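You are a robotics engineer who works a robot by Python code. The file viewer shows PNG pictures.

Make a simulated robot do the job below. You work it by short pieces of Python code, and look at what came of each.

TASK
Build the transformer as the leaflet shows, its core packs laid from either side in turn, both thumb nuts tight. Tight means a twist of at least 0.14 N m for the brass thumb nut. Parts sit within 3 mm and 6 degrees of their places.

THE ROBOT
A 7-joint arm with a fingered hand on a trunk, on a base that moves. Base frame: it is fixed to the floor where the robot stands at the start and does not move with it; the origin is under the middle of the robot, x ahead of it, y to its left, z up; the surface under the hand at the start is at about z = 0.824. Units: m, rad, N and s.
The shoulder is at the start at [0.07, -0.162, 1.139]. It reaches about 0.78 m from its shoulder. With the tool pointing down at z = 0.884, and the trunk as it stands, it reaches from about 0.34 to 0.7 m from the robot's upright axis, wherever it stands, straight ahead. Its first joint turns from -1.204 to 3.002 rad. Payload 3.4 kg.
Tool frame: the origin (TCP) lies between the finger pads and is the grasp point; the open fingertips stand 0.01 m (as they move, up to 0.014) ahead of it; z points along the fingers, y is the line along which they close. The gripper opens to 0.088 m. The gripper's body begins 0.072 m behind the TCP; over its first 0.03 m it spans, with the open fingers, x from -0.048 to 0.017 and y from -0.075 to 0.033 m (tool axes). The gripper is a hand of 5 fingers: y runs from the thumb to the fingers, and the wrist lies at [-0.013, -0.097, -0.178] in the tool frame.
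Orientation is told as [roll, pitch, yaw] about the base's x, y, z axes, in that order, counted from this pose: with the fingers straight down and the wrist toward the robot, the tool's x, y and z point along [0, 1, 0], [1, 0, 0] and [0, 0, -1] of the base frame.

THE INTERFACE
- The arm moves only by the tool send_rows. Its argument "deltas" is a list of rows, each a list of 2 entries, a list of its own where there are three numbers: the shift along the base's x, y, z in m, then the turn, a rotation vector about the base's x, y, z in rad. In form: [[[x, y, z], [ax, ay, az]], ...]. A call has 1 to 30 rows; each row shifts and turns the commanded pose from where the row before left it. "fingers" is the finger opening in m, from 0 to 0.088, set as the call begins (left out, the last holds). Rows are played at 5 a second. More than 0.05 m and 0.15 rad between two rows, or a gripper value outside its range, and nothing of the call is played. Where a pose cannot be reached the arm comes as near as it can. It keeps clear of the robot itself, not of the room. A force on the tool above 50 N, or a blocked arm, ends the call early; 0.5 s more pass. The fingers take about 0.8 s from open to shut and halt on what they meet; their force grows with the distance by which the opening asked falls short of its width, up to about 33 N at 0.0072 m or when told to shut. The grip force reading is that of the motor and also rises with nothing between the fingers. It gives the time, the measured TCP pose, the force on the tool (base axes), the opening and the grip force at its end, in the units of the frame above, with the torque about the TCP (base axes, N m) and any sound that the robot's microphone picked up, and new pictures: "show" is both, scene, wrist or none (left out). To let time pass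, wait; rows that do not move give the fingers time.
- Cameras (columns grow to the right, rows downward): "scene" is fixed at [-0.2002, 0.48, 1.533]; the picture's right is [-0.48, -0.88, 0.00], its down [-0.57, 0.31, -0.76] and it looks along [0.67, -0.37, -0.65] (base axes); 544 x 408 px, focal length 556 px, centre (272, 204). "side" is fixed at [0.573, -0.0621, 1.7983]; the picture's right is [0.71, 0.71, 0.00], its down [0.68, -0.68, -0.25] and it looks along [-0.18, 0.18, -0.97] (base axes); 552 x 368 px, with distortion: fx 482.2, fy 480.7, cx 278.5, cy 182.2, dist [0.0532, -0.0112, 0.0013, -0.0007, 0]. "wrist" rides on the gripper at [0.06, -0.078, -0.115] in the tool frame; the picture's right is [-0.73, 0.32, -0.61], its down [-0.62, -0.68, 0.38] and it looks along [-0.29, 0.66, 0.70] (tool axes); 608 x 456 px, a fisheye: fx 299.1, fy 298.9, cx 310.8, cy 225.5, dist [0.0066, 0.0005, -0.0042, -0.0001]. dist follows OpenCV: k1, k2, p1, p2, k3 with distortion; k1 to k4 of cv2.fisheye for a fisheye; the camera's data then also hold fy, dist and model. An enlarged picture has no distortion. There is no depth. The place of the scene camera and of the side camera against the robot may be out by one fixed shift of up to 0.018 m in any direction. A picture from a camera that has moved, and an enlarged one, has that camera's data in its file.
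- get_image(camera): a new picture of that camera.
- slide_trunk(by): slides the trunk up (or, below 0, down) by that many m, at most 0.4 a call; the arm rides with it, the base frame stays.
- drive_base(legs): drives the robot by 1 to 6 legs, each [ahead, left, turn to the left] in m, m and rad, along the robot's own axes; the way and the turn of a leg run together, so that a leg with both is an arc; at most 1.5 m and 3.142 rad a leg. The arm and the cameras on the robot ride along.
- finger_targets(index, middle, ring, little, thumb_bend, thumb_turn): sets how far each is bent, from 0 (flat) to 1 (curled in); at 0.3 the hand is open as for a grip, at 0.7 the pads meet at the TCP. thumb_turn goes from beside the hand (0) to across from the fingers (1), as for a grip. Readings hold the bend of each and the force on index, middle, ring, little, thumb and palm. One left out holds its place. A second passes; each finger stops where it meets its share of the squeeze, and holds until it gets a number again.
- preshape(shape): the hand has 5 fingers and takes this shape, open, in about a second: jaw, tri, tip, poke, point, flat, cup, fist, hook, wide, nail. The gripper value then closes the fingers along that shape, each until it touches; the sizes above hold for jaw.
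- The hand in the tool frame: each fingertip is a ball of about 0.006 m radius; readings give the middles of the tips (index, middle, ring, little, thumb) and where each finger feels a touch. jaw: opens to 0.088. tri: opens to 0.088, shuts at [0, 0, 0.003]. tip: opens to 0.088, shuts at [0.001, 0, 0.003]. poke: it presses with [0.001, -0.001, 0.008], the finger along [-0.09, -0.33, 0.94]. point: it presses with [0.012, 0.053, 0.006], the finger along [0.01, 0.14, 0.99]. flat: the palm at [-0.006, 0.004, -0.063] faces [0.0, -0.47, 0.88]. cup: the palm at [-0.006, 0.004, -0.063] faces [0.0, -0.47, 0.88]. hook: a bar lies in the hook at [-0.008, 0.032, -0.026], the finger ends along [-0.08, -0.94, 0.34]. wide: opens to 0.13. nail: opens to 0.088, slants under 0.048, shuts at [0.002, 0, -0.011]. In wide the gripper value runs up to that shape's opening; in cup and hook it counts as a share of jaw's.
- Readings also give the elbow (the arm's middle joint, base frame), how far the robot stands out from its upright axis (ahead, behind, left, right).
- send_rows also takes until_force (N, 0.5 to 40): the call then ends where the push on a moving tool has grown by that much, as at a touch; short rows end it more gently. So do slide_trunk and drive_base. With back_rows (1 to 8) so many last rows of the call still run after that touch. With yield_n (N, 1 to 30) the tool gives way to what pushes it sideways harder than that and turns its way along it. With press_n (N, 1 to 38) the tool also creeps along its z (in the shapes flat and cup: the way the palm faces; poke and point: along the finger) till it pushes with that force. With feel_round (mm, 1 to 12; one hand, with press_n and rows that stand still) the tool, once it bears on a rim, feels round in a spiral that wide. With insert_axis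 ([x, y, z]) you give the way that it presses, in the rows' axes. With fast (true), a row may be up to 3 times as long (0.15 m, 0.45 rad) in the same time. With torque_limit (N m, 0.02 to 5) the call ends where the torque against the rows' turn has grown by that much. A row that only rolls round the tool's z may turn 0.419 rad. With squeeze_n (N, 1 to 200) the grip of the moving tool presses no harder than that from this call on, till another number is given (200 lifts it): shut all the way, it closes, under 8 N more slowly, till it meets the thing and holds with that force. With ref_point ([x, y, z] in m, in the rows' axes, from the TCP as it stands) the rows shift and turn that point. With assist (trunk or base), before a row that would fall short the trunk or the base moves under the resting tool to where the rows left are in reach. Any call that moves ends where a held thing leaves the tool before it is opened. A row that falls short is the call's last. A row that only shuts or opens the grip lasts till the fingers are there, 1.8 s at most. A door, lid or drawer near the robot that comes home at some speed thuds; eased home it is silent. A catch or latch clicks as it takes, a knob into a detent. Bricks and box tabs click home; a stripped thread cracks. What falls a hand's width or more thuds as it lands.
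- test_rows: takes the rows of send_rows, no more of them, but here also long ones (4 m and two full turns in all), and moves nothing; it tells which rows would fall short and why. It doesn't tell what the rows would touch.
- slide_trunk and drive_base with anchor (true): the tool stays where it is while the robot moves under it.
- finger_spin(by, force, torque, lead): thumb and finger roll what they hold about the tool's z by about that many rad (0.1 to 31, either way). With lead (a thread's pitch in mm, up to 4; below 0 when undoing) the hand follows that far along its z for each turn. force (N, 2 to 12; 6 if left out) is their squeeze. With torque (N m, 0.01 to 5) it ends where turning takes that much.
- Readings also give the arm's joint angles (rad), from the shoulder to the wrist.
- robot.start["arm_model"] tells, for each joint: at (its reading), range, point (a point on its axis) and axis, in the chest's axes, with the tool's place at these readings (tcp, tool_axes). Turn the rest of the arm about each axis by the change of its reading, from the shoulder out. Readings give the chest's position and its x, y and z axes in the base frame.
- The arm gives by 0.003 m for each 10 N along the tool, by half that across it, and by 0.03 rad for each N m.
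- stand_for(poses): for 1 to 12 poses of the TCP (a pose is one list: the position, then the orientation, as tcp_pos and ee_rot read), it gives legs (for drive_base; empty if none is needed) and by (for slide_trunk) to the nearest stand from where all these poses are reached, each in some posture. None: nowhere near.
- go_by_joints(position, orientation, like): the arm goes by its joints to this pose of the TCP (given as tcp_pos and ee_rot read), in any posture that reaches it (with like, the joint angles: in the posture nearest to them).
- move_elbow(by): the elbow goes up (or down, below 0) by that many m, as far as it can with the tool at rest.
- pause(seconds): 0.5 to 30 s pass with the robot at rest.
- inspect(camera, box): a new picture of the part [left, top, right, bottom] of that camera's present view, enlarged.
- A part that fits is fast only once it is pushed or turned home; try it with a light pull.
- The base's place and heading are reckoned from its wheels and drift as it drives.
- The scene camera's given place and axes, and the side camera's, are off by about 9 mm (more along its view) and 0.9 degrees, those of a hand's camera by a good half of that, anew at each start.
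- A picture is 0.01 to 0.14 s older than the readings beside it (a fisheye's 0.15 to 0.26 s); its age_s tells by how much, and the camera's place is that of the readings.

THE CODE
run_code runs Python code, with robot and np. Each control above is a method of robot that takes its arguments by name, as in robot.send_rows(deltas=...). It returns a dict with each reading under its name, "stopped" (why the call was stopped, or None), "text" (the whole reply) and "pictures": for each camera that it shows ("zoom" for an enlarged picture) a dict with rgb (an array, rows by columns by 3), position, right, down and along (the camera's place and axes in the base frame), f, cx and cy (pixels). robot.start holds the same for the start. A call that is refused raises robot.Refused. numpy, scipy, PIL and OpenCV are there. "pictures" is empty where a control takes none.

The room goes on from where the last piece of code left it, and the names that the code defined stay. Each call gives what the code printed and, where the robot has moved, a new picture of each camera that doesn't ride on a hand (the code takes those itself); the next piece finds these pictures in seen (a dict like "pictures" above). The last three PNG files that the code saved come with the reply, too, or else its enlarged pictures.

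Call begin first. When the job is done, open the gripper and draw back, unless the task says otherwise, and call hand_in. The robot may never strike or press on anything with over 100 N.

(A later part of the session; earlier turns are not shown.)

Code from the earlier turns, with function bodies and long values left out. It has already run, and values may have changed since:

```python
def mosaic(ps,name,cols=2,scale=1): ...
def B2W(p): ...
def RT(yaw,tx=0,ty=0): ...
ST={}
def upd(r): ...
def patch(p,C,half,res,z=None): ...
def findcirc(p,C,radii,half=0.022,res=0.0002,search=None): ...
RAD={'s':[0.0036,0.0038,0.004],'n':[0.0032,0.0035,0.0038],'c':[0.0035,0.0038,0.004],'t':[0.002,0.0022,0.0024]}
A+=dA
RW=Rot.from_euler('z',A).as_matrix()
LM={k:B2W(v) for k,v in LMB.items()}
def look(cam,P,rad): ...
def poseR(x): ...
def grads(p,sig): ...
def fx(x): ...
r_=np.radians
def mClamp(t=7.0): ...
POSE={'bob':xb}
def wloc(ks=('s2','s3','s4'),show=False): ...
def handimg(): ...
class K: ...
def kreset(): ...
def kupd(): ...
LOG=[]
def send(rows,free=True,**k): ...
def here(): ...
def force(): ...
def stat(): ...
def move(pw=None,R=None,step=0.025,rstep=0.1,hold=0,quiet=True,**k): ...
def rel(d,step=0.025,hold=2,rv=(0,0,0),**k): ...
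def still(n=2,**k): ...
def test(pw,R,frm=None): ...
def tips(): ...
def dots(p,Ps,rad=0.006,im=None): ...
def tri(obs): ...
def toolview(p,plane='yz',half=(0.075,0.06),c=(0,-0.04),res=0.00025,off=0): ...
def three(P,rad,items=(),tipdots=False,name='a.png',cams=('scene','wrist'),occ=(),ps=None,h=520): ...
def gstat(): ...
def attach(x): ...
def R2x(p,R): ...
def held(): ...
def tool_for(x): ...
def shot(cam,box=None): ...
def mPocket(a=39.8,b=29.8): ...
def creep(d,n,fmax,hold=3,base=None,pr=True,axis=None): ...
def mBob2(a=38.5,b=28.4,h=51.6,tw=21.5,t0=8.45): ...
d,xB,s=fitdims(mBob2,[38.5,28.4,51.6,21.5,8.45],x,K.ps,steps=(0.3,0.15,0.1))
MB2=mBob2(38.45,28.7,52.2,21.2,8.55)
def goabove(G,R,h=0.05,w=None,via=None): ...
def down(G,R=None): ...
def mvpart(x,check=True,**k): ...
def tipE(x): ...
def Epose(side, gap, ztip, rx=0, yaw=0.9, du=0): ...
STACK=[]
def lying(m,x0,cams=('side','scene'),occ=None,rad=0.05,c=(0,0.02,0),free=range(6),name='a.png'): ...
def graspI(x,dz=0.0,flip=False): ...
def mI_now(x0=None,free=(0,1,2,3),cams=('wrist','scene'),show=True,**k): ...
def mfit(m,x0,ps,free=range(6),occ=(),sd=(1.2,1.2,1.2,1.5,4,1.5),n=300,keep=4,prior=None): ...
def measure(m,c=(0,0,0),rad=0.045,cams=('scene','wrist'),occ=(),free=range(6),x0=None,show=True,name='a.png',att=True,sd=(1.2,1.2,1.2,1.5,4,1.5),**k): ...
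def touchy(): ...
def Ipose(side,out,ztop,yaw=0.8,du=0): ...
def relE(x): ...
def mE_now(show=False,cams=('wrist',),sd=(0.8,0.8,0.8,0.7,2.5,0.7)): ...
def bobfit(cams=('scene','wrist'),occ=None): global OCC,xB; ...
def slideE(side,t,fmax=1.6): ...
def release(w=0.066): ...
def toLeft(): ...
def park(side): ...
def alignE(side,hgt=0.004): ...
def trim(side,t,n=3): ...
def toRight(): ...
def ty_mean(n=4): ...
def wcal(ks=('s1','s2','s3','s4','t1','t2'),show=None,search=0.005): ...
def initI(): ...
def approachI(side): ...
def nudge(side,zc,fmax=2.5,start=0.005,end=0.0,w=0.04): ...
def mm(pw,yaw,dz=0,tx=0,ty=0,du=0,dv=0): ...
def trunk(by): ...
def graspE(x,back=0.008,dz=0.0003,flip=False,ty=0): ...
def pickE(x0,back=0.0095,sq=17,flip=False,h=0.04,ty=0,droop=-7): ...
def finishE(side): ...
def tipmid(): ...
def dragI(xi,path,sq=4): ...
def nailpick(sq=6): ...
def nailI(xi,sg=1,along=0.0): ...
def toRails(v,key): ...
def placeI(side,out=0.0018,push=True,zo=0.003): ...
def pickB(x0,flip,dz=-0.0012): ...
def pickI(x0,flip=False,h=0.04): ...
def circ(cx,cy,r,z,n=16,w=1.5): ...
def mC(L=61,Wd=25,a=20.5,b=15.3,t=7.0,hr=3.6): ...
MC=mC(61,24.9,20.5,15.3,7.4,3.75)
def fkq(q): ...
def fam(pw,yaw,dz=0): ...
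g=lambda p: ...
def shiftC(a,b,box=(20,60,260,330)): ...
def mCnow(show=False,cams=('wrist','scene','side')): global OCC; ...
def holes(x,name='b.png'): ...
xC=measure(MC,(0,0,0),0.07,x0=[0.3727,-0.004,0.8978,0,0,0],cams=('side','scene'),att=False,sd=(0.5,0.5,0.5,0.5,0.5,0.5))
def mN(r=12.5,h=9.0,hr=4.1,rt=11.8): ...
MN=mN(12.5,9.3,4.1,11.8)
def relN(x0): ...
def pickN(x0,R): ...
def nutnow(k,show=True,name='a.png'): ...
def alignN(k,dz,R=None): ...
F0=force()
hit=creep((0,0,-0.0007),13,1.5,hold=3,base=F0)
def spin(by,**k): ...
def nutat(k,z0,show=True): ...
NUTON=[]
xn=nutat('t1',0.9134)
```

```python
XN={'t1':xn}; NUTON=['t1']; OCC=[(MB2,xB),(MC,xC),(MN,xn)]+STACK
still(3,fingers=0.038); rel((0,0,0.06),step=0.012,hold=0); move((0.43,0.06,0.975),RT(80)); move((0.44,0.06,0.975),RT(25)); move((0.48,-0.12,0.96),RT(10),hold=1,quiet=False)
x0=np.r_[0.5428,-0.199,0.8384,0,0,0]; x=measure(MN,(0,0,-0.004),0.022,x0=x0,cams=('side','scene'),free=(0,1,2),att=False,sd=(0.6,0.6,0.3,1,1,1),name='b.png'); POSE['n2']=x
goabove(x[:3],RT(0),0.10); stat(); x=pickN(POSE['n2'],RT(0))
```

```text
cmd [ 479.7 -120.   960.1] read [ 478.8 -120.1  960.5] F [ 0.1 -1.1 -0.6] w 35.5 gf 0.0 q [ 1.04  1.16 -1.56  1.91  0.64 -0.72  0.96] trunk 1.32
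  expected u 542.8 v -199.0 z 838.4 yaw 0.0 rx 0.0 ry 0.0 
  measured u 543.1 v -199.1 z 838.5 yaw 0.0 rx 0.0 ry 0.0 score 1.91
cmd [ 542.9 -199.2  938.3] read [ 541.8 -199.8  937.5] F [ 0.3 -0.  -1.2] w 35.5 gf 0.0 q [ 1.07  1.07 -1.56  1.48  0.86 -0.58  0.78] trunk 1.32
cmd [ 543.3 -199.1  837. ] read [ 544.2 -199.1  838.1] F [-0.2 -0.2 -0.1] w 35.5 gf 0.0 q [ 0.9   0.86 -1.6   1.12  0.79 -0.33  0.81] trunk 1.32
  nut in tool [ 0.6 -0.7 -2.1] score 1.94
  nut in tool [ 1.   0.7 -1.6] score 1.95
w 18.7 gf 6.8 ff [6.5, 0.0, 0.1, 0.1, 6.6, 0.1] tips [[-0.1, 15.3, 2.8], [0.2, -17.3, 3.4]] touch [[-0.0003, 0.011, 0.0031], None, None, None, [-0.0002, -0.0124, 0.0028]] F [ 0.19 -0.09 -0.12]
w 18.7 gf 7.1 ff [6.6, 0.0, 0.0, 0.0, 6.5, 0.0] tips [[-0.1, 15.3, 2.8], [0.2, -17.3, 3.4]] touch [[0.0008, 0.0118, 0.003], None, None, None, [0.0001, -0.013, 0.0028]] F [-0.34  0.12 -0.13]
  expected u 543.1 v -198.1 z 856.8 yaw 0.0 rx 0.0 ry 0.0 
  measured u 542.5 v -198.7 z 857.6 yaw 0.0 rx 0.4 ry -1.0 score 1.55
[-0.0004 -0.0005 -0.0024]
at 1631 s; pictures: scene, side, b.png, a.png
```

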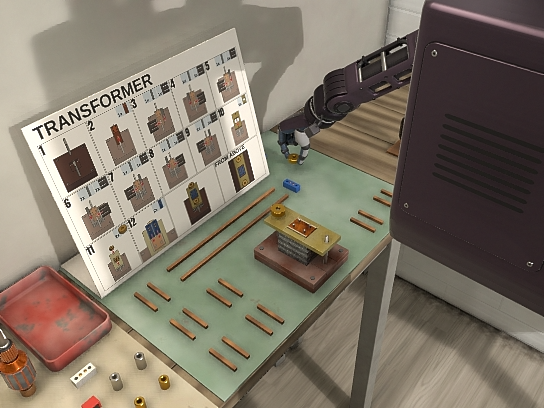

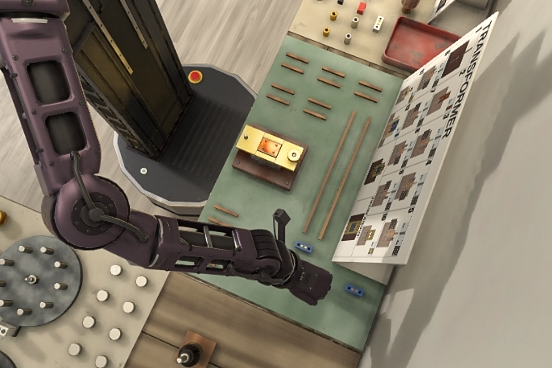

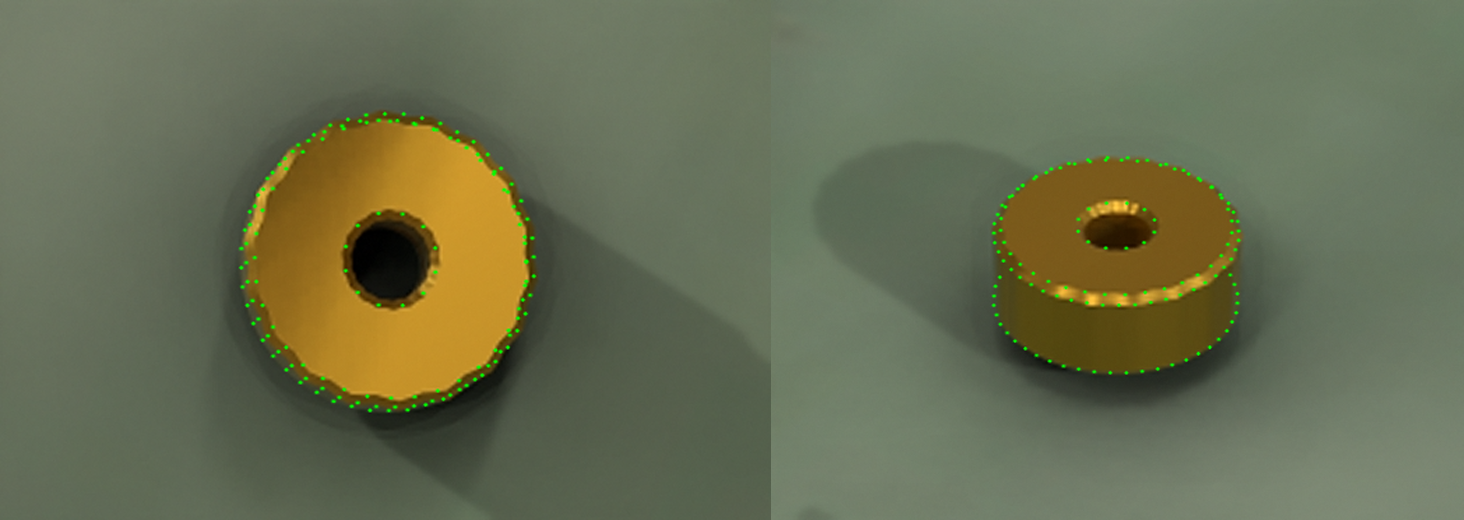

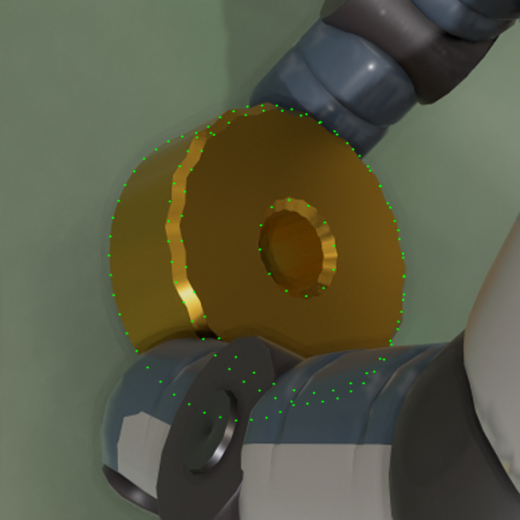

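```python
rel((-0.02,0,0.06),step=0.012,hold=0); move((0.47,-0.12,0.955),RT(10),step=0.02); move((0.44,0.06,0.955),RT(25),step=0.02); move((0.40,0.06,0.955),RT(95),step=0.02,hold=1,quiet=False); gstat()
move(LM['t2']+[0,0,0.03],RT(100),step=0.015); alignN('t2',0.0035); stat(); gstat()
def nutnow(k,show=True,name='a.png'):
    wcal(ks=[q for q in('s1','s2','s3','s4','t1','t2') if q not in (k,)+tuple(NUTON)])
    x=measure(MN,(0,0,-0.008),0.022,cams=('wrist','scene'),free=(0,1,2,4,5),sd=(0.6,0.6,0.6,1,1.5,1.5),show=show,name=name)
    print('  hub bottom - stud tip',((x[:3]+poseR(x)@[0,0,-0.0134]-LM[k])*1e3).round(1),'hp',(K.hp*1e3).round(1)); return x
x=nutnow('t2')
```

```text
cmd [400.   60.1 955. ] read [400.4  60.7 954.8] F [ 0.7 -0.2  0.3] w 20.1 gf 6.9 q [ 1.37  0.79 -1.97  1.85  1.81 -0.58 -0.9 ] trunk 1.317
w 20.1 gf 6.9 ff [7.1, 0.0, 0.0, 0.0, 7.1, 0.1] tips [[0.9, 15.6, 2.6], [-0.8, -16.0, 2.2]] touch [[0.0008, 0.0116, 0.0037], None, None, None, [-0.0003, -0.0108, 0.0025]] F [ 0.69 -0.16  0.3 ]
cmd [322.3  -3.7 925.8] read [322.6  -3.6 926.4] F [ 0.2  0.3 -0.1] w 19.5 gf 6.7 q [ 1.29  1.03 -2.05  2.02  1.74 -0.56 -1.1 ] trunk 1.317
w 19.5 gf 6.7 ff [6.9, 0.0, 0.1, 0.0, 6.7, 0.1] tips [[-0.3, 15.2, 4.0], [-0.6, -16.1, 1.7]] touch [[-0.0001, 0.0122, 0.0034], None, None, None, [-0.0012, -0.0117, 0.0013]] F [ 0.2   0.31 -0.1 ]
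  wcal ['s2', 's3', 's4'] res [0.16 0.31 0.33] true-cmd [-0.5  0.6 -0.9] [ 0.06 -0.03 -0.1 ]
  expected u 322.7 v -4.2 z 928.1 yaw 100.0 rx 0.4 ry -1.0 
  measured u 322.1 v -2.4 z 927.2 yaw 100.0 rx 1.0 ry 0.3 score 1.37
  hub bottom - stud tip [-0.7  1.5  2.7] hp [-0.   1.4 -1.5]
at 1645 s; pictures: scene, side, a.png
```

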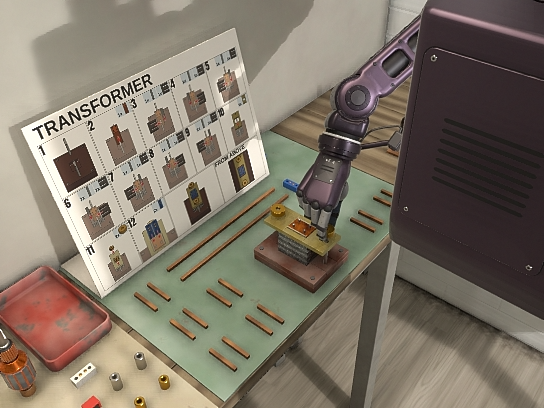

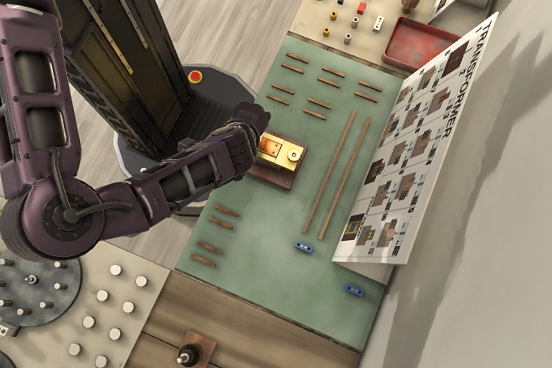

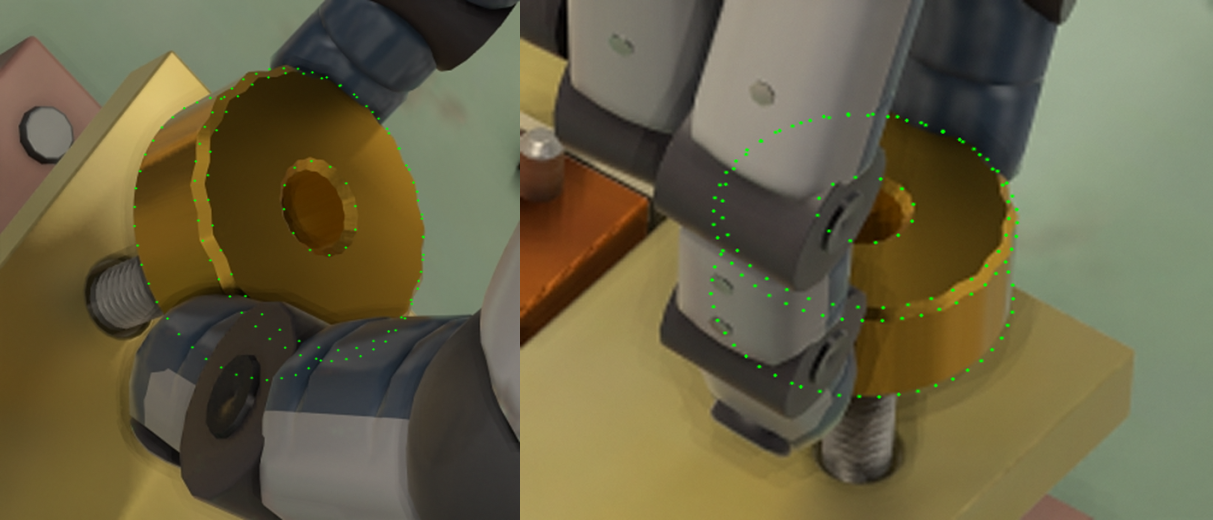

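```python
alignN('t2',0.0015); x=nutnow('t2',False); alignN('t2',0.0005); F0=force()
hit=creep((0,0,-0.0008),15,1.5,hold=3,base=F0); gstat(); print(hit); x=nutnow('t2')
```

```text
wcal ['s2', 's3', 's4'] res [0.16 0.29 0.34] true-cmd [-0.7  0.7 -0.5] [ 0.06 -0.04 -0.1 ]
  expected u 322.7 v -3.9 z 926.0 yaw 100.0 rx 1.0 ry 0.3 
  measured u 322.8 v -4.2 z 926.3 yaw 100.0 rx 0.9 ry 0.4 score 1.38
  hub bottom - stud tip [ 0.1 -0.3  1.8] hp [-0.1  1.1 -1.8]
    [322.7  -4.8 922.5] dF [-0.1  0.1  0. ] ff [6.6, 6.7]
    [322.7  -4.8 921.7] dF [-0.2  0.4 -0. ] ff [6.7, 6.7]
    [322.7  -4.8 920.9] dF [ 0.2 -0.1  0.1] ff [6.7, 6.8]
    [322.7  -4.8 920.1] dF [-0.2  0.1  0. ] ff [6.9, 6.8]
    [322.7  -4.8 919.3] dF [-0.4  0.6  0.4] ff [6.8, 6.8]
    [322.7  -4.8 918.5] dF [-0.1  0.   0.2] ff [6.6, 6.6]
    [322.7  -4.8 917.7] dF [-0.2  0.3 -0.2] ff [6.6, 6.7]
    [322.7  -4.8 916.9] dF [-0.4  0.1 -0.2] ff [6.9, 6.9]
    [322.7  -4.8 916.1] dF [-0.2  0.9 -0.3] ff [7.0, 6.9]
    [322.7  -4.8 915.3] dF [-0.  -0.8  1.2] ff [6.3, 7.3]
    [322.7  -4.8 914.5] dF [ 0.  -0.8  2.6] ff [6.9, 7.2]
w 17.7 gf 6.9 ff [6.9, 0.0, 0.0, 0.0, 7.2, 0.0] tips [[-0.3, 15.1, 3.0], [-1.6, -16.4, 2.7]] touch [[0.0001, 0.0114, 0.0023], None, None, None, [-0.0011, -0.0122, 0.0019]] F [ 0.22 -0.91  2.17]
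True
  wcal ['s2', 's3', 's4'] res [0.16 0.26 0.37] true-cmd [-1.3  0.7  0.2] [ 0.06 -0.06 -0.09]
  expected u 322.6 v -3.7 z 916.3 yaw 100.0 rx 0.9 ry 0.4 
  measured u 322.2 v -4.0 z 917.3 yaw 100.0 rx 1.2 ry -1.1 score 1.33
  hub bottom - stud tip [-0.7  0.1 -7.2] hp [ 0.4  0.8 -2.9]
at 1657 s; pictures: scene, side, a.png
```

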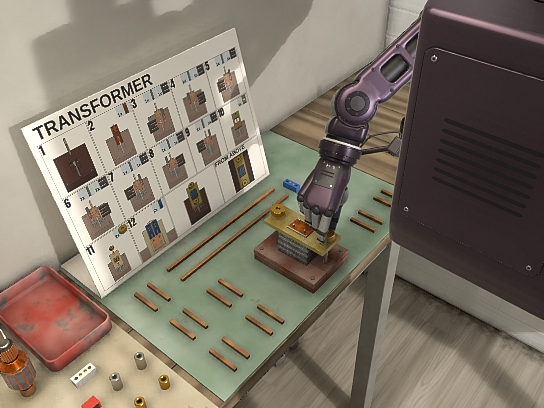

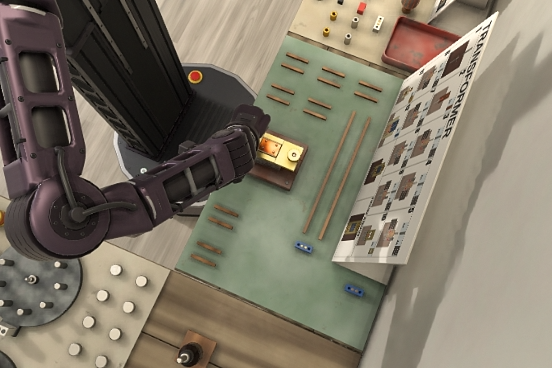

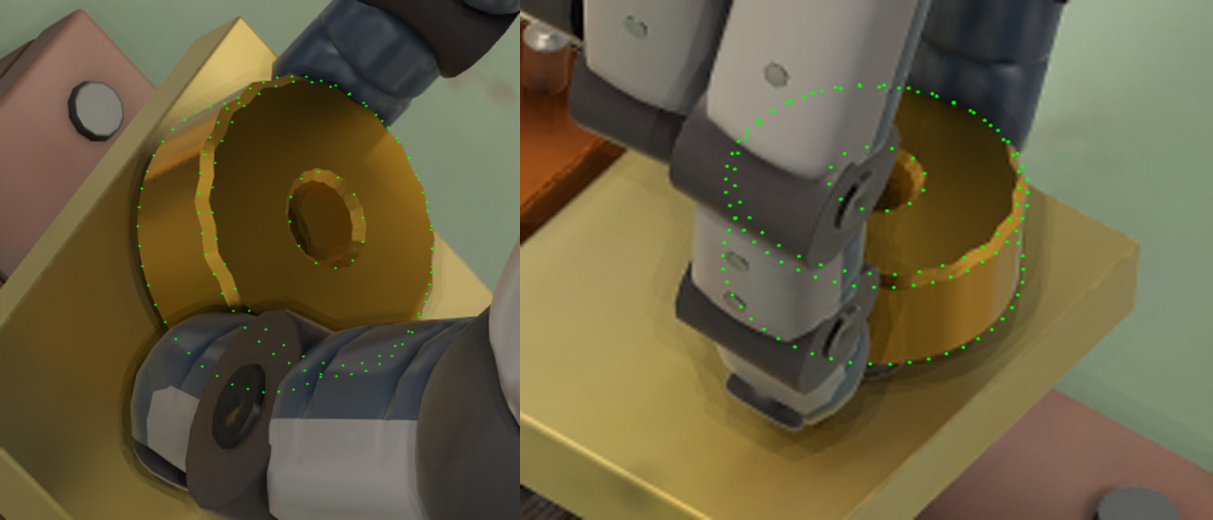

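```python
rel((0,0,0.0004),hold=3,free=False)
r=spin(6.28,force=6,lead=1.25,torque=0.08); xn=nutat('t2',0.9161,False)
d=xn[:3]-here()-K.dc[:3]-[0,0,0.002]; d[:2]=LM['t2'][:2]-here()[:2]-K.dc[:2]; print(d); rel(np.clip(d,-0.0012,0.0012),hold=3)
r=spin(12.6,force=6,lead=1.25,torque=0.08); xn=nutat('t2',0.9136)
```

```text
['fingers rolled: 6.301', 'strokes: 9'] t 1676.5 M [-0.01, -0.02, -0.02]
cmd [321.2  -4.2 913.9] read [321.2  -4.2 913.9] F [-0.3 -0.4 -0.1] w 25.7 gf 0.1 q [ 1.28  1.01 -2.08  1.98  1.77 -0.53 -1.14] trunk 1.317
  wcal ['s2', 's3', 's4'] res [0.11 0.29 0.3 ] true-cmd [ 0.3 -0.3 -0.7] [ 0.05 -0.05 -0.13]
  expected u 322.5 v -4.0 z 916.1 yaw 0.0 rx 0.0 ry 0.0 
  measured u 321.9 v -4.2 z 916.1 yaw 0.0 rx 0.4 ry 0.3 score 1.39
  nut top - true tcp [0.4 0.4 2.9]
[0.0011 0.0006 0.0009]
['mean force: [-0.1, 0.09, 0.0]', 'fingers rolled: 12.584', 'strokes: 18'] t 1715.5 M [-0.01, 0.01, 0.0]
cmd [323.9  -3.6 912.5] read [323.9  -3.6 912.5] F [-0.1  0.1  0. ] w 25.6 gf 0.0 q [ 1.27  1.   -2.08  1.97  1.77 -0.53 -1.14] trunk 1.317
  wcal ['s2', 's3', 's4'] res [0.11 0.26 0.31] true-cmd [-1.3 -0.  -1. ] [ 0.05 -0.   -0.14]
  expected u 322.5 v -4.0 z 913.6 yaw 0.0 rx 0.0 ry 0.0 
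  measured u 322.0 v -4.0 z 913.2 yaw 0.0 rx -0.1 ry -0.5 score 1.41
  nut top - true tcp [-0.7 -0.3  1.7]
at 1716 s; pictures: scene, side, a.png
```

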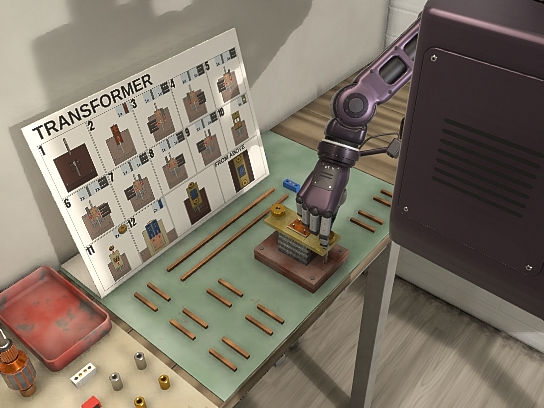

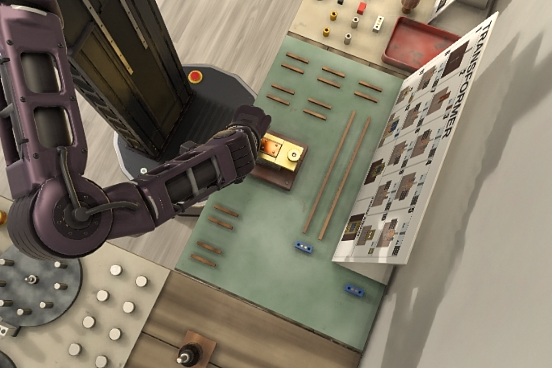

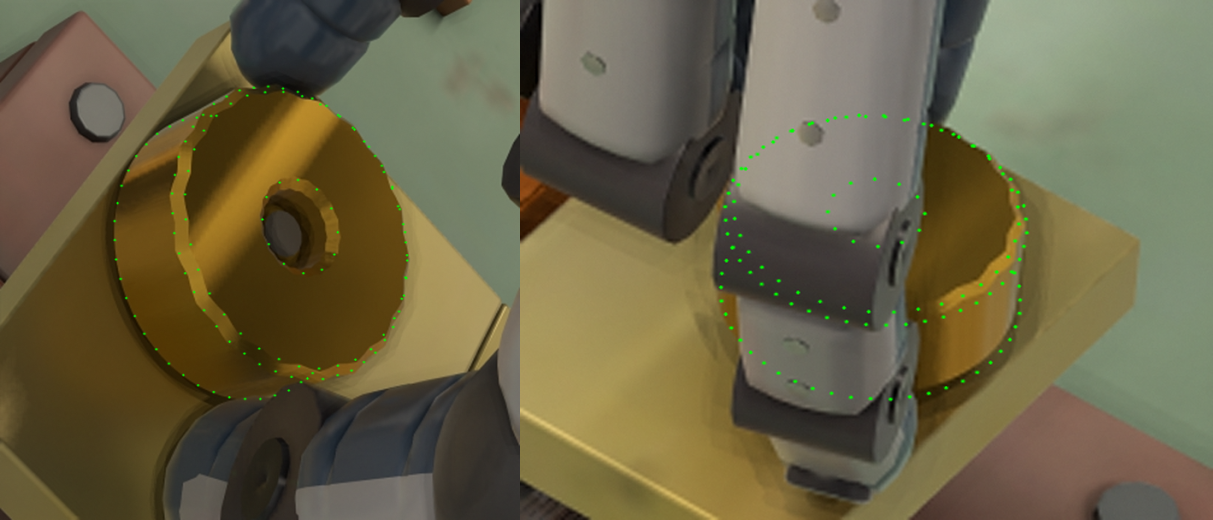

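```python
def clampnow(name='b.png'):
    x=measure(MC,(0,0,0),0.07,x0=xC,cams=('wrist','scene','side'),att=False,sd=(0.3,0.3,0.3,0.3,0.4,0.4),occ=[(MN,v) for v in XN.values()]+[(MB2,xB)],name=name); return x
r=spin(5.6,force=6,lead=1.3,torque=0.08); xn=nutat('t2',0.912); XN['t2']=xn; x=clampnow()
```

```text
['mean force: [0.04, 0.08, -0.22]', 'fingers rolled: 1.693', 'strokes: 4', 'stopped: the twist at the wrist rose to the torque asked for'] t 1746.0 M [0.05, 0.02, -0.02]
cmd [321.8  -5.1 911.9] read [321.8  -5.1 911.9] F [ 0.1  0.1 -0.2] w 29.5 gf 0.0 q [ 1.3   0.64 -2.03  1.74  1.87 -1.27 -2.09] trunk 1.317
  wcal ['s2', 's4'] res [0.04 0.09] true-cmd [ 0.5  1.5 -0.5] [ 0.05  0.   -0.04]
  expected u 322.5 v -4.0 z 912.0 yaw 0.0 rx 0.0 ry 0.0 
  measured u 322.2 v -4.2 z 913.4 yaw 0.0 rx -0.2 ry 0.2 score 1.46
  nut top - true tcp [-0.1 -0.6  2. ]
  expected u 372.5 v -4.3 z 898.3 yaw -0.3 rx -0.7 ry -0.0 
  measured u 372.2 v -4.5 z 898.0 yaw -0.3 rx -0.7 ry 0.2 score 1.57
at 1746 s; pictures: scene, side, a.png, b.png
```

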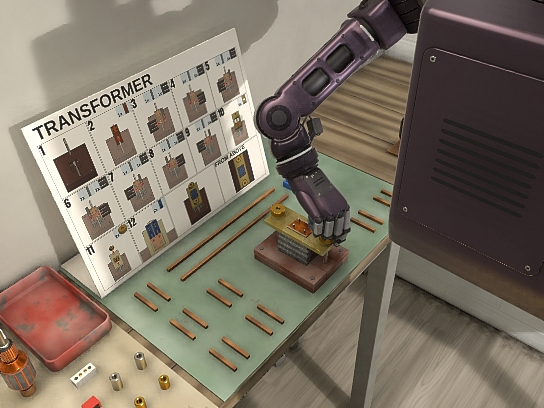

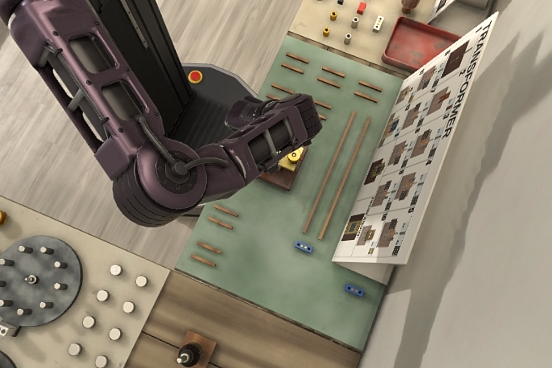

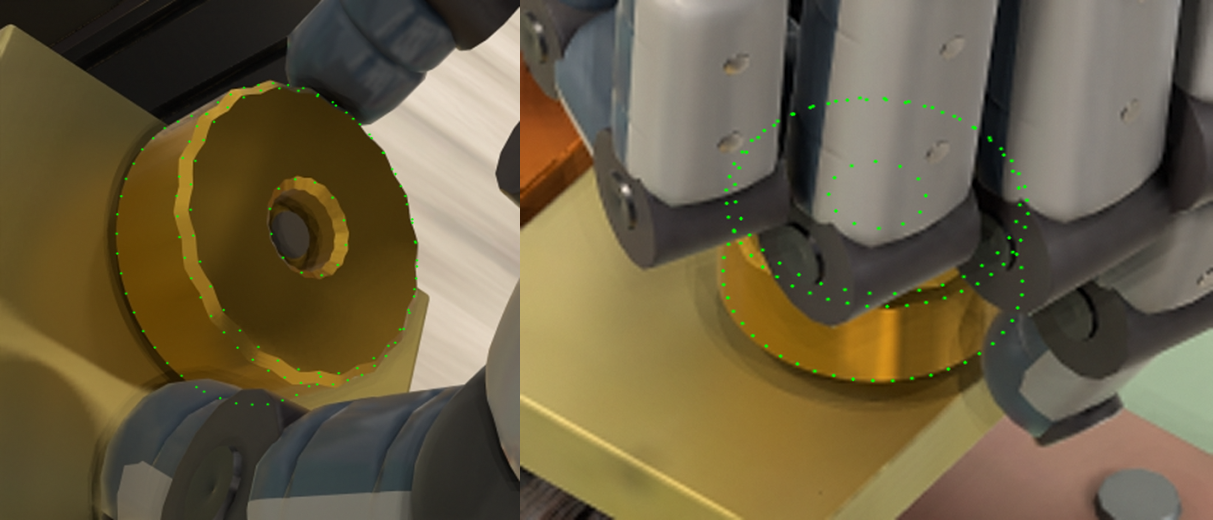

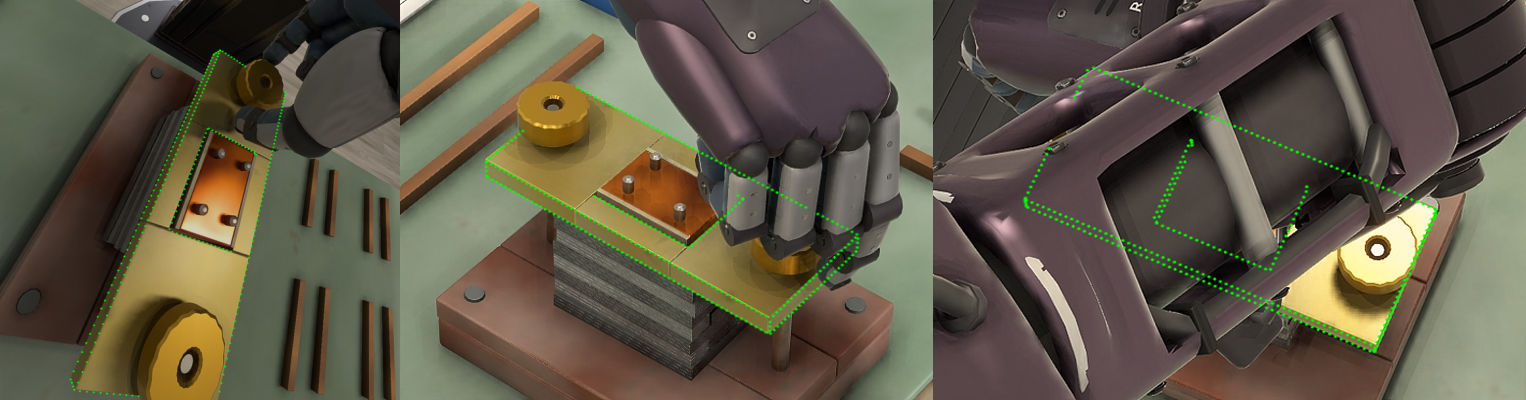

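```python
print(LOG[-1]); print(np.degrees(ST['ee_rot'][2]-A))
M=[]
for i in range(5): r=upd(robot.pause(seconds=1.0)); M.append(r['moment'])
print(M); print(r['text'][:400])
M=[]
for i in range(8): r=still(1); M.append(r['moment'])
print(M)
```

```text
time: 1746.0
tcp_pos: [0.3019, 0.1116, 0.9119]
ee_rot: [0.001, -0.009, -2.879]
wrist_force: [-0.5, 0.6, 0.3]
mean force: [0.04, 0.08, -0.22]
moment: [0.05, 0.02, -0.02]
grip_width: 0.0295
grasp_force: 0.0
shape: tip
bend: [0.57, 0.93, 0.95, 0.97, 0.55, 1.0]
finger forces: [0.0, 0.0, 0.0, 0.1, 0.1, 0.1]
fingertips: [[-0.0001, 0.0202, 0.0036], [-0.0073, -0.0032, -0.0398], [-0.0205, -0.0052, -0.0471], [-0.031, -0.0063, -0.0527], [-0.0002, -0.0211, 0.0016]]
joint angles: [1.302, 0.641, -2.03, 1.735, 1.874, -1.269, -2.094]
elbow: [0.3709, -0.0653, 1.2345]
trunk travel left (down, up): [-0.804, 0.136]
robot x, y, heading: [-0.0445, 0.1373, 0.353]
stands out: [0.475, 0.261, 0.261, 0.401]
chest position: [-0.0375, 0.1306, 1.3172]
chest axes: [[0.94, 0.3411, -0.0008], [-0.3411, 0.94, 0.0015], [0.0012, -0.0012, 1.0]]
fingers rolled: 1.693
strokes: 4
stopped: the twist at the wrist rose to the torque asked for
-186.15390581066055
[[0.01, 0.02, 0.01], [0.01, -0.02, 0.0], [0.03, 0.01, 0.0], [0.0, -0.03, 0.0], [-0.02, 0.0, 0.02]]
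time: 1751.0
tcp_pos: [0.3019, 0.1117, 0.9119]
ee_rot: [0.001, -0.009, -2.879]
wrist_force: [0.5, -0.4, 0.6]
mean force: [-0.26, 0.06, 0.1]
moment: [-0.02, 0.0, 0.02]
grip_width: 0.0295
grasp_force: 0.1
shape: tip
bend: [0.57, 0.93, 0.95, 0.96, 0.55, 1.0]
finger forces: [0.0, 0.0, 0.1, 0.0, 0.1, 0.0]
fingertips: [[-0.0001, 0.0202, 0.0036], [-0.0073, -0.0032, -0.0398], [-0.0205, -0.0052, -0.0471], 
[[0.01, -0.01, 0.01], [0.01, -0.02, 0.02], [0.0, 0.0, -0.01], [-0.01, -0.01, 0.03], [0.0, -0.01, 0.01], [0.0, -0.02, -0.01], [-0.03, 0.01, -0.01], [-0.02, 0.03, 0.0]]
at 1753 s; pictures: scene, side
```

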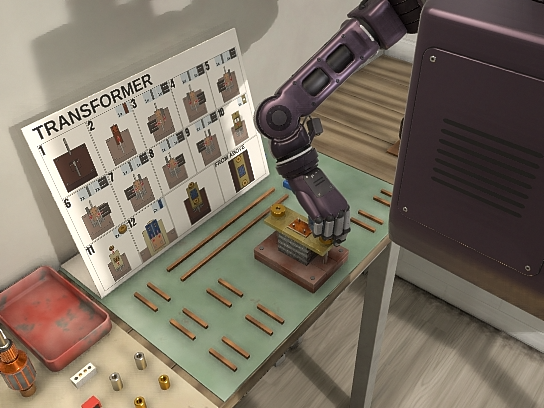

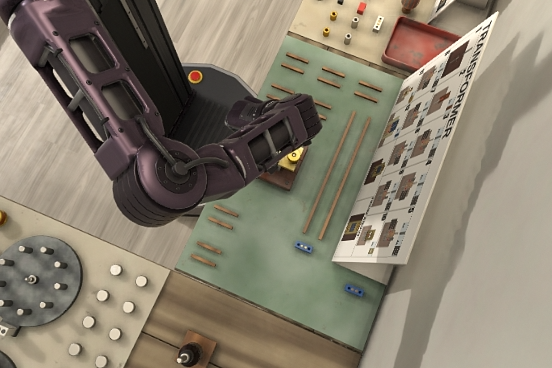

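```python
def Mz(n=4):
    m=[];F=[]
    for i in range(n): r=still(1,free=False); m.append(r['moment'][2]); F.append(B2W(r['wrist_force']))
    return float(np.mean(m)),np.mean(F,0)
def yawnow(): return np.degrees(np.arctan2(*(RW.T@K.R)[[1,0],1]))
def twist(target,step=3,nmax=15,m0=0.005):
    out=[]
    for i in range(nmax):
        rel((0,0,0),rv=(0,0,-r_(step)),hold=2,free=False); m,F=Mz(4); m-=m0; T=np.array(ST['fingertips'])[[0,4]]
        print(f'  yaw {yawnow():.1f} Mz {m:.3f} F',F.round(1),'ff',[ST['finger forces'][j] for j in(0,4)],'tip x',(T[:,0]*1e3).round(1),'w',round(ST['grip_width']*1e3,1))
        out.append(m)
        if m>target or ST['stopped'] or np.linalg.norm(F)>10: break
    return out
def gripN(xn,sq=18):
    K.dct=None; x,h=relN(np.r_[xn[:3],0,0,0]); e=h-[0.0,-0.0003,-0.002]
    rel((RW.T@K.R)@np.clip(e,-0.002,0.002),hold=3); m0,F=Mz(6); print('  zero',round(m0,3),F.round(1))
    still(7,fingers=0.0,squeeze_n=sq); gstat(); m,F=Mz(4); print('  gripped',round(m,3),F.round(1)); return m0
m0=gripN(XN['t2']); o=twist(0.11,m0=0.005)
```

```text
nut in tool [ 0.8 -0.1 -2.2] score 2.04
  zero -0.005 [ 0.   0.1 -0.2]
w 19.0 gf 17.9 ff [16.9, 0.0, 0.0, 0.0, 15.6, 0.0] tips [[-0.8, 14.2, 3.4], [-0.6, -16.1, 1.9]] touch [[-0.0004, 0.0113, 0.0032], None, None, None, [0.0001, -0.0132, 0.0027]] F [-0.69 -0.26  0.11]
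  gripped 0.073 [-1.2 -1.7 -0.1]
  yaw 170.8 Mz 0.112 F [-0.1 -0.6  0.2] ff [17.6, 17.7] tip x [-0.8 -1.3] w 18.5
at 1761 s; pictures: scene, side, 3076_zoom.png
```

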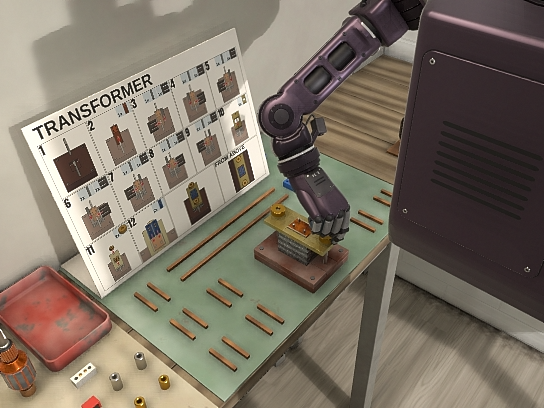

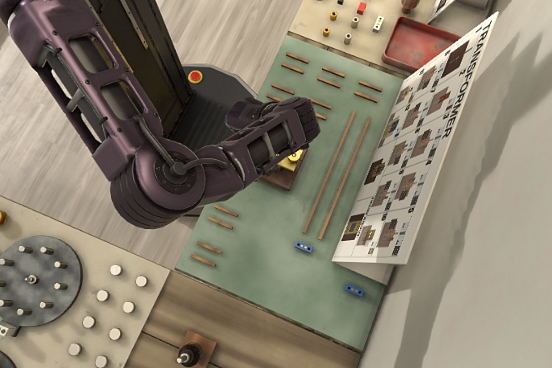

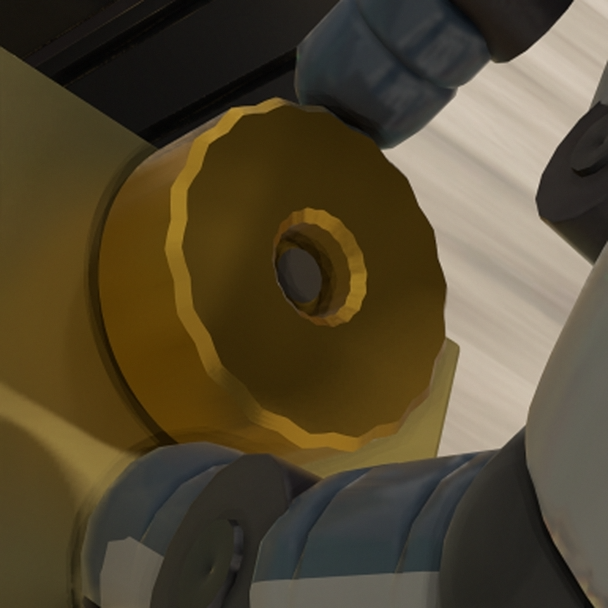

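```python
def nutpatch(k):
    wcal(ks=('s1','s2','s3','s4')); C=np.r_[LM[k][:2],0.9133]; p=look('wrist',C,0.02); im,n=patch(p,C,0.016,0.00008); return np.ascontiguousarray(im)
a=nutpatch('t2'); o=twist(0.185,step=2,nmax=14); b=nutpatch('t2'); mosaic([a,b],'a.png',2)
```

```text
wcal ['s2', 's4'] res [0.22 0.21] true-cmd [ 0.3  0.8 -1.1] [ 0.04 -0.05  0.3 ]
  yaw 168.8 Mz 0.072 F [-0.5 -2.3  0.4] ff [16.5, 16.1] tip x [0.6 4.8] w 18.0
  yaw 166.8 Mz -0.015 F [-1.5 -6.6 -0.1] ff [14.2, 16.4] tip x [4.2 2.2] w 17.6
  yaw 164.8 Mz 0.028 F [-1.5 -9.   0.2] ff [17.3, 17.5] tip x [0.  1.3] w 16.5
  yaw 162.8 Mz 0.022 F [ -2.8 -10.5   0. ] ff [18.6, 17.4] tip x [0.  0.3] w 16.7
  wcal failed
at 1770 s; pictures: scene, side, a.png
```

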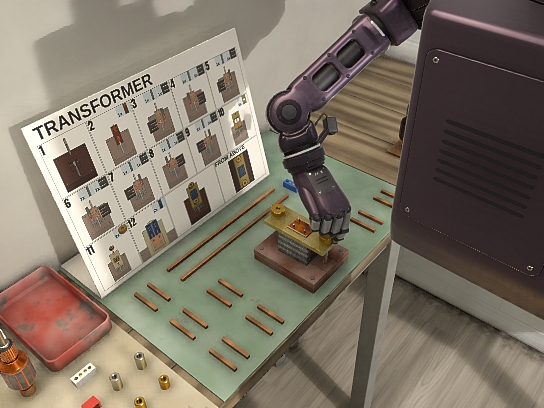

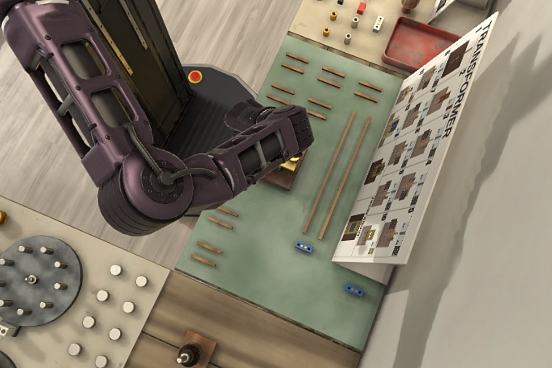

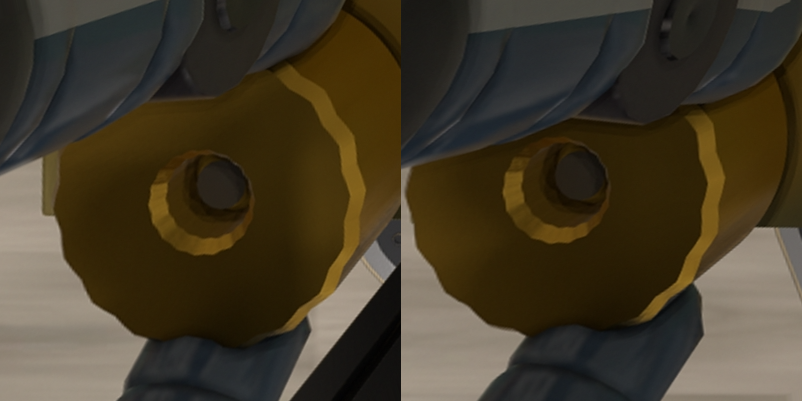

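```python
stat(); still(5,fingers=0.036); gstat(); stat(); rel((0,0,0.0),hold=3); wcal(ks=('s1','s2','s3','s4'),show='c.png')
xn=nutat('t2',0.9133); x=clampnow()
for k in ('s1','s3','s4'):
    p=look('scene',LM[k],0.015); P,r,s,im=findcirc(p,LM[k],RAD['s'][1:],0.01,0.0001,0.005); print(k,((P-LM[k])*1e3).round(2),round(s,1))
```

```text
cmd [321.8  -5.8 912. ] read [321.2  -9.  911.2] F [ -2.9 -10.1  -0.1] w 16.7 gf 17.7 q [ 1.32  0.7  -2.05  1.75  1.92 -1.18 -1.99] trunk 1.316
  (reading far from command by [-1.7 -4.9 -1.7] [-0.5 -0.   0.3] )
w 36.3 gf 0.0 ff [0.1, 0.0, 0.1, 0.0, 0.0, 0.0] tips [[0.1, 23.6, 3.2], [-0.2, -25.1, 2.7]] touch None F [-0.22 -0.68  0.34]
cmd [321.8  -5.8 912. ] read [320.1 -10.7 910.3] F [-0.2 -0.7  0.3] w 36.3 gf 0.0 q [ 1.31  0.7  -2.05  1.75  1.92 -1.18 -2.  ] trunk 1.315
  (reading far from command by [-1.7 -4.9 -1.7] [-0.5 -0.   0.3] )
  wcal failed
  wcal failed
  expected u 322.5 v -4.0 z 913.3 yaw 0.0 rx 0.0 ry 0.0 
  measured u 324.6 v -0.3 z 916.3 yaw 0.0 rx -0.0 ry -0.3 score 1.36
  nut top - true tcp [2.8 5.5 4.3]
  expected u 372.5 v -4.3 z 898.3 yaw -0.3 rx -0.7 ry -0.0 
  measured u 372.5 v -3.8 z 898.7 yaw -0.5 rx -0.4 ry 0.1 score 1.3
s1 [-0.03  0.15  0.  ] 3.2
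s3 [0.02 0.18 0.  ] 3.7
s4 [ 0.06 -0.87  0.  ] 2.6
at 1775 s; pictures: scene, side, c.png, a.png, b.png
```

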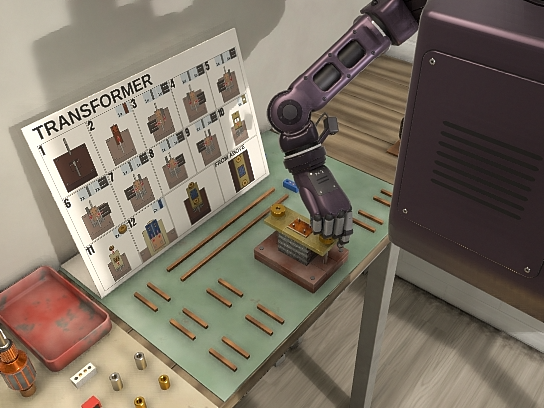

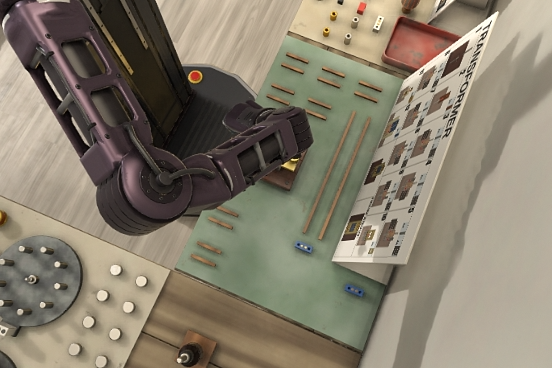

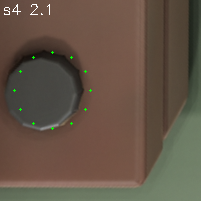

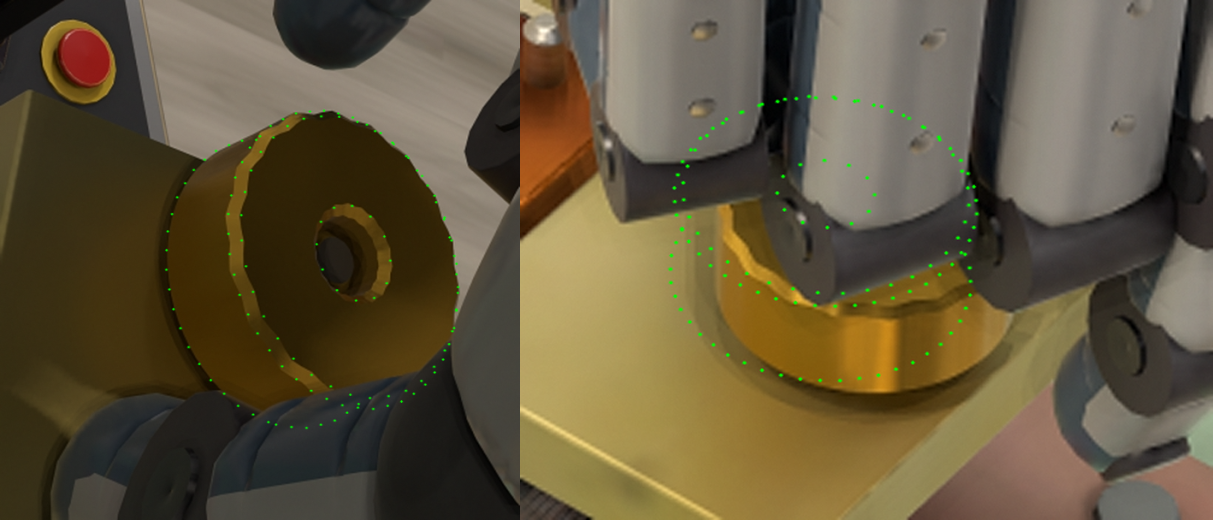

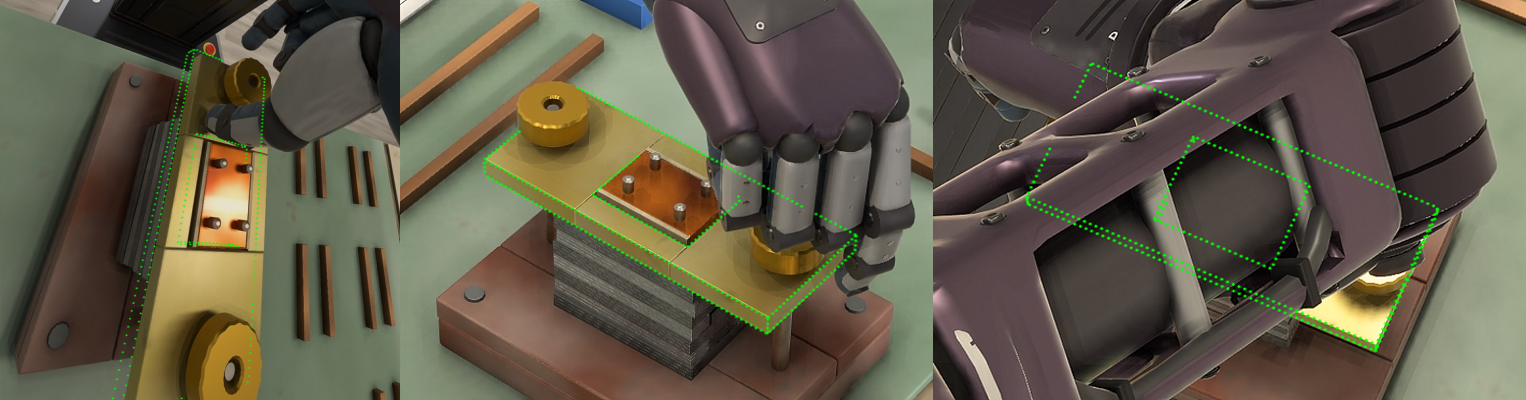

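```python
kreset(); rel((0,0,0.002),hold=0); move([0.3223,-0.0041,0.9116],step=0.002,hold=2); move(None,RT(125),rstep=0.1,hold=3,quiet=False)
def centreN(k,ztop=0.9133):
    for i in range(3):
        K.dct=None; x,h=relN(np.r_[LM[k][:2],ztop,0,0,0]); e=h-[0.0,-0.0003,-0.002]
        if np.abs(e).max()<0.0006: break
        rel((RW.T@K.R)@np.clip(e*0.8,-0.002,0.002),hold=4)
centreN('t2'); a=nutpatch('t2')
r=spin(3.0,force=10,lead=1.25,torque=0.18); gstat(); print(yawnow()); b=nutpatch('t2'); mosaic([a,b],'c.png',2); xn=nutat('t2',0.9133)
```

```text
(reading far from command by [2.1 5.3 1.4] [ 0.4 -0.4  0.1] )
  (reading far from command by [1.3 4.5 2. ] [ 0.4 -0.4  0.1] )
cmd [322.7  -1.8 912.4] read [323.    0.5 913.2] F [-0.1  0.2  0.1] w 36.3 gf 0.1 q [ 1.26  0.89 -2.    1.87  1.92 -0.82 -1.55] trunk 1.316
  nut in tool [ 4.6 -4.  -0.3] score 2.13
  nut in tool [ 3.2 -2.2 -2.4] score 2.17
  nut in tool [ 0.8 -0.6 -1.7] score 2.15
  wcal failed
['mean force: [1.2, 0.55, 1.04]', 'fingers rolled: 3.002', 'strokes: 4'] t 1828.9 M [0.0, 0.0, 0.0]
cmd [328.3  -4.1 906.1] read [328.3  -4.1 906.1] F [1.3 0.1 1. ] w 65.6 gf 0.1 q [ 0.92  0.95 -1.56  1.85  1.73 -0.98 -1.46] trunk 1.319
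w 65.6 gf 0.1 ff [0.0, 0.1, 0.0, 0.0, 0.0, 0.0] tips [[-0.3, 39.6, 3.0], [-0.1, -40.3, 2.8]] touch None F [1.32 0.08 1.04]
120.43581036384295
  wcal failed
  wcal failed
  expected u 322.5 v -4.0 z 913.3 yaw 0.0 rx 0.0 ry 0.0 
  measured u 321.8 v -4.8 z 912.6 yaw 0.0 rx 0.6 ry -0.3 score 1.49
  nut top - true tcp [-6.5 -0.7  6.5]
at 1829 s; pictures: scene, side, c.png, a.png
```

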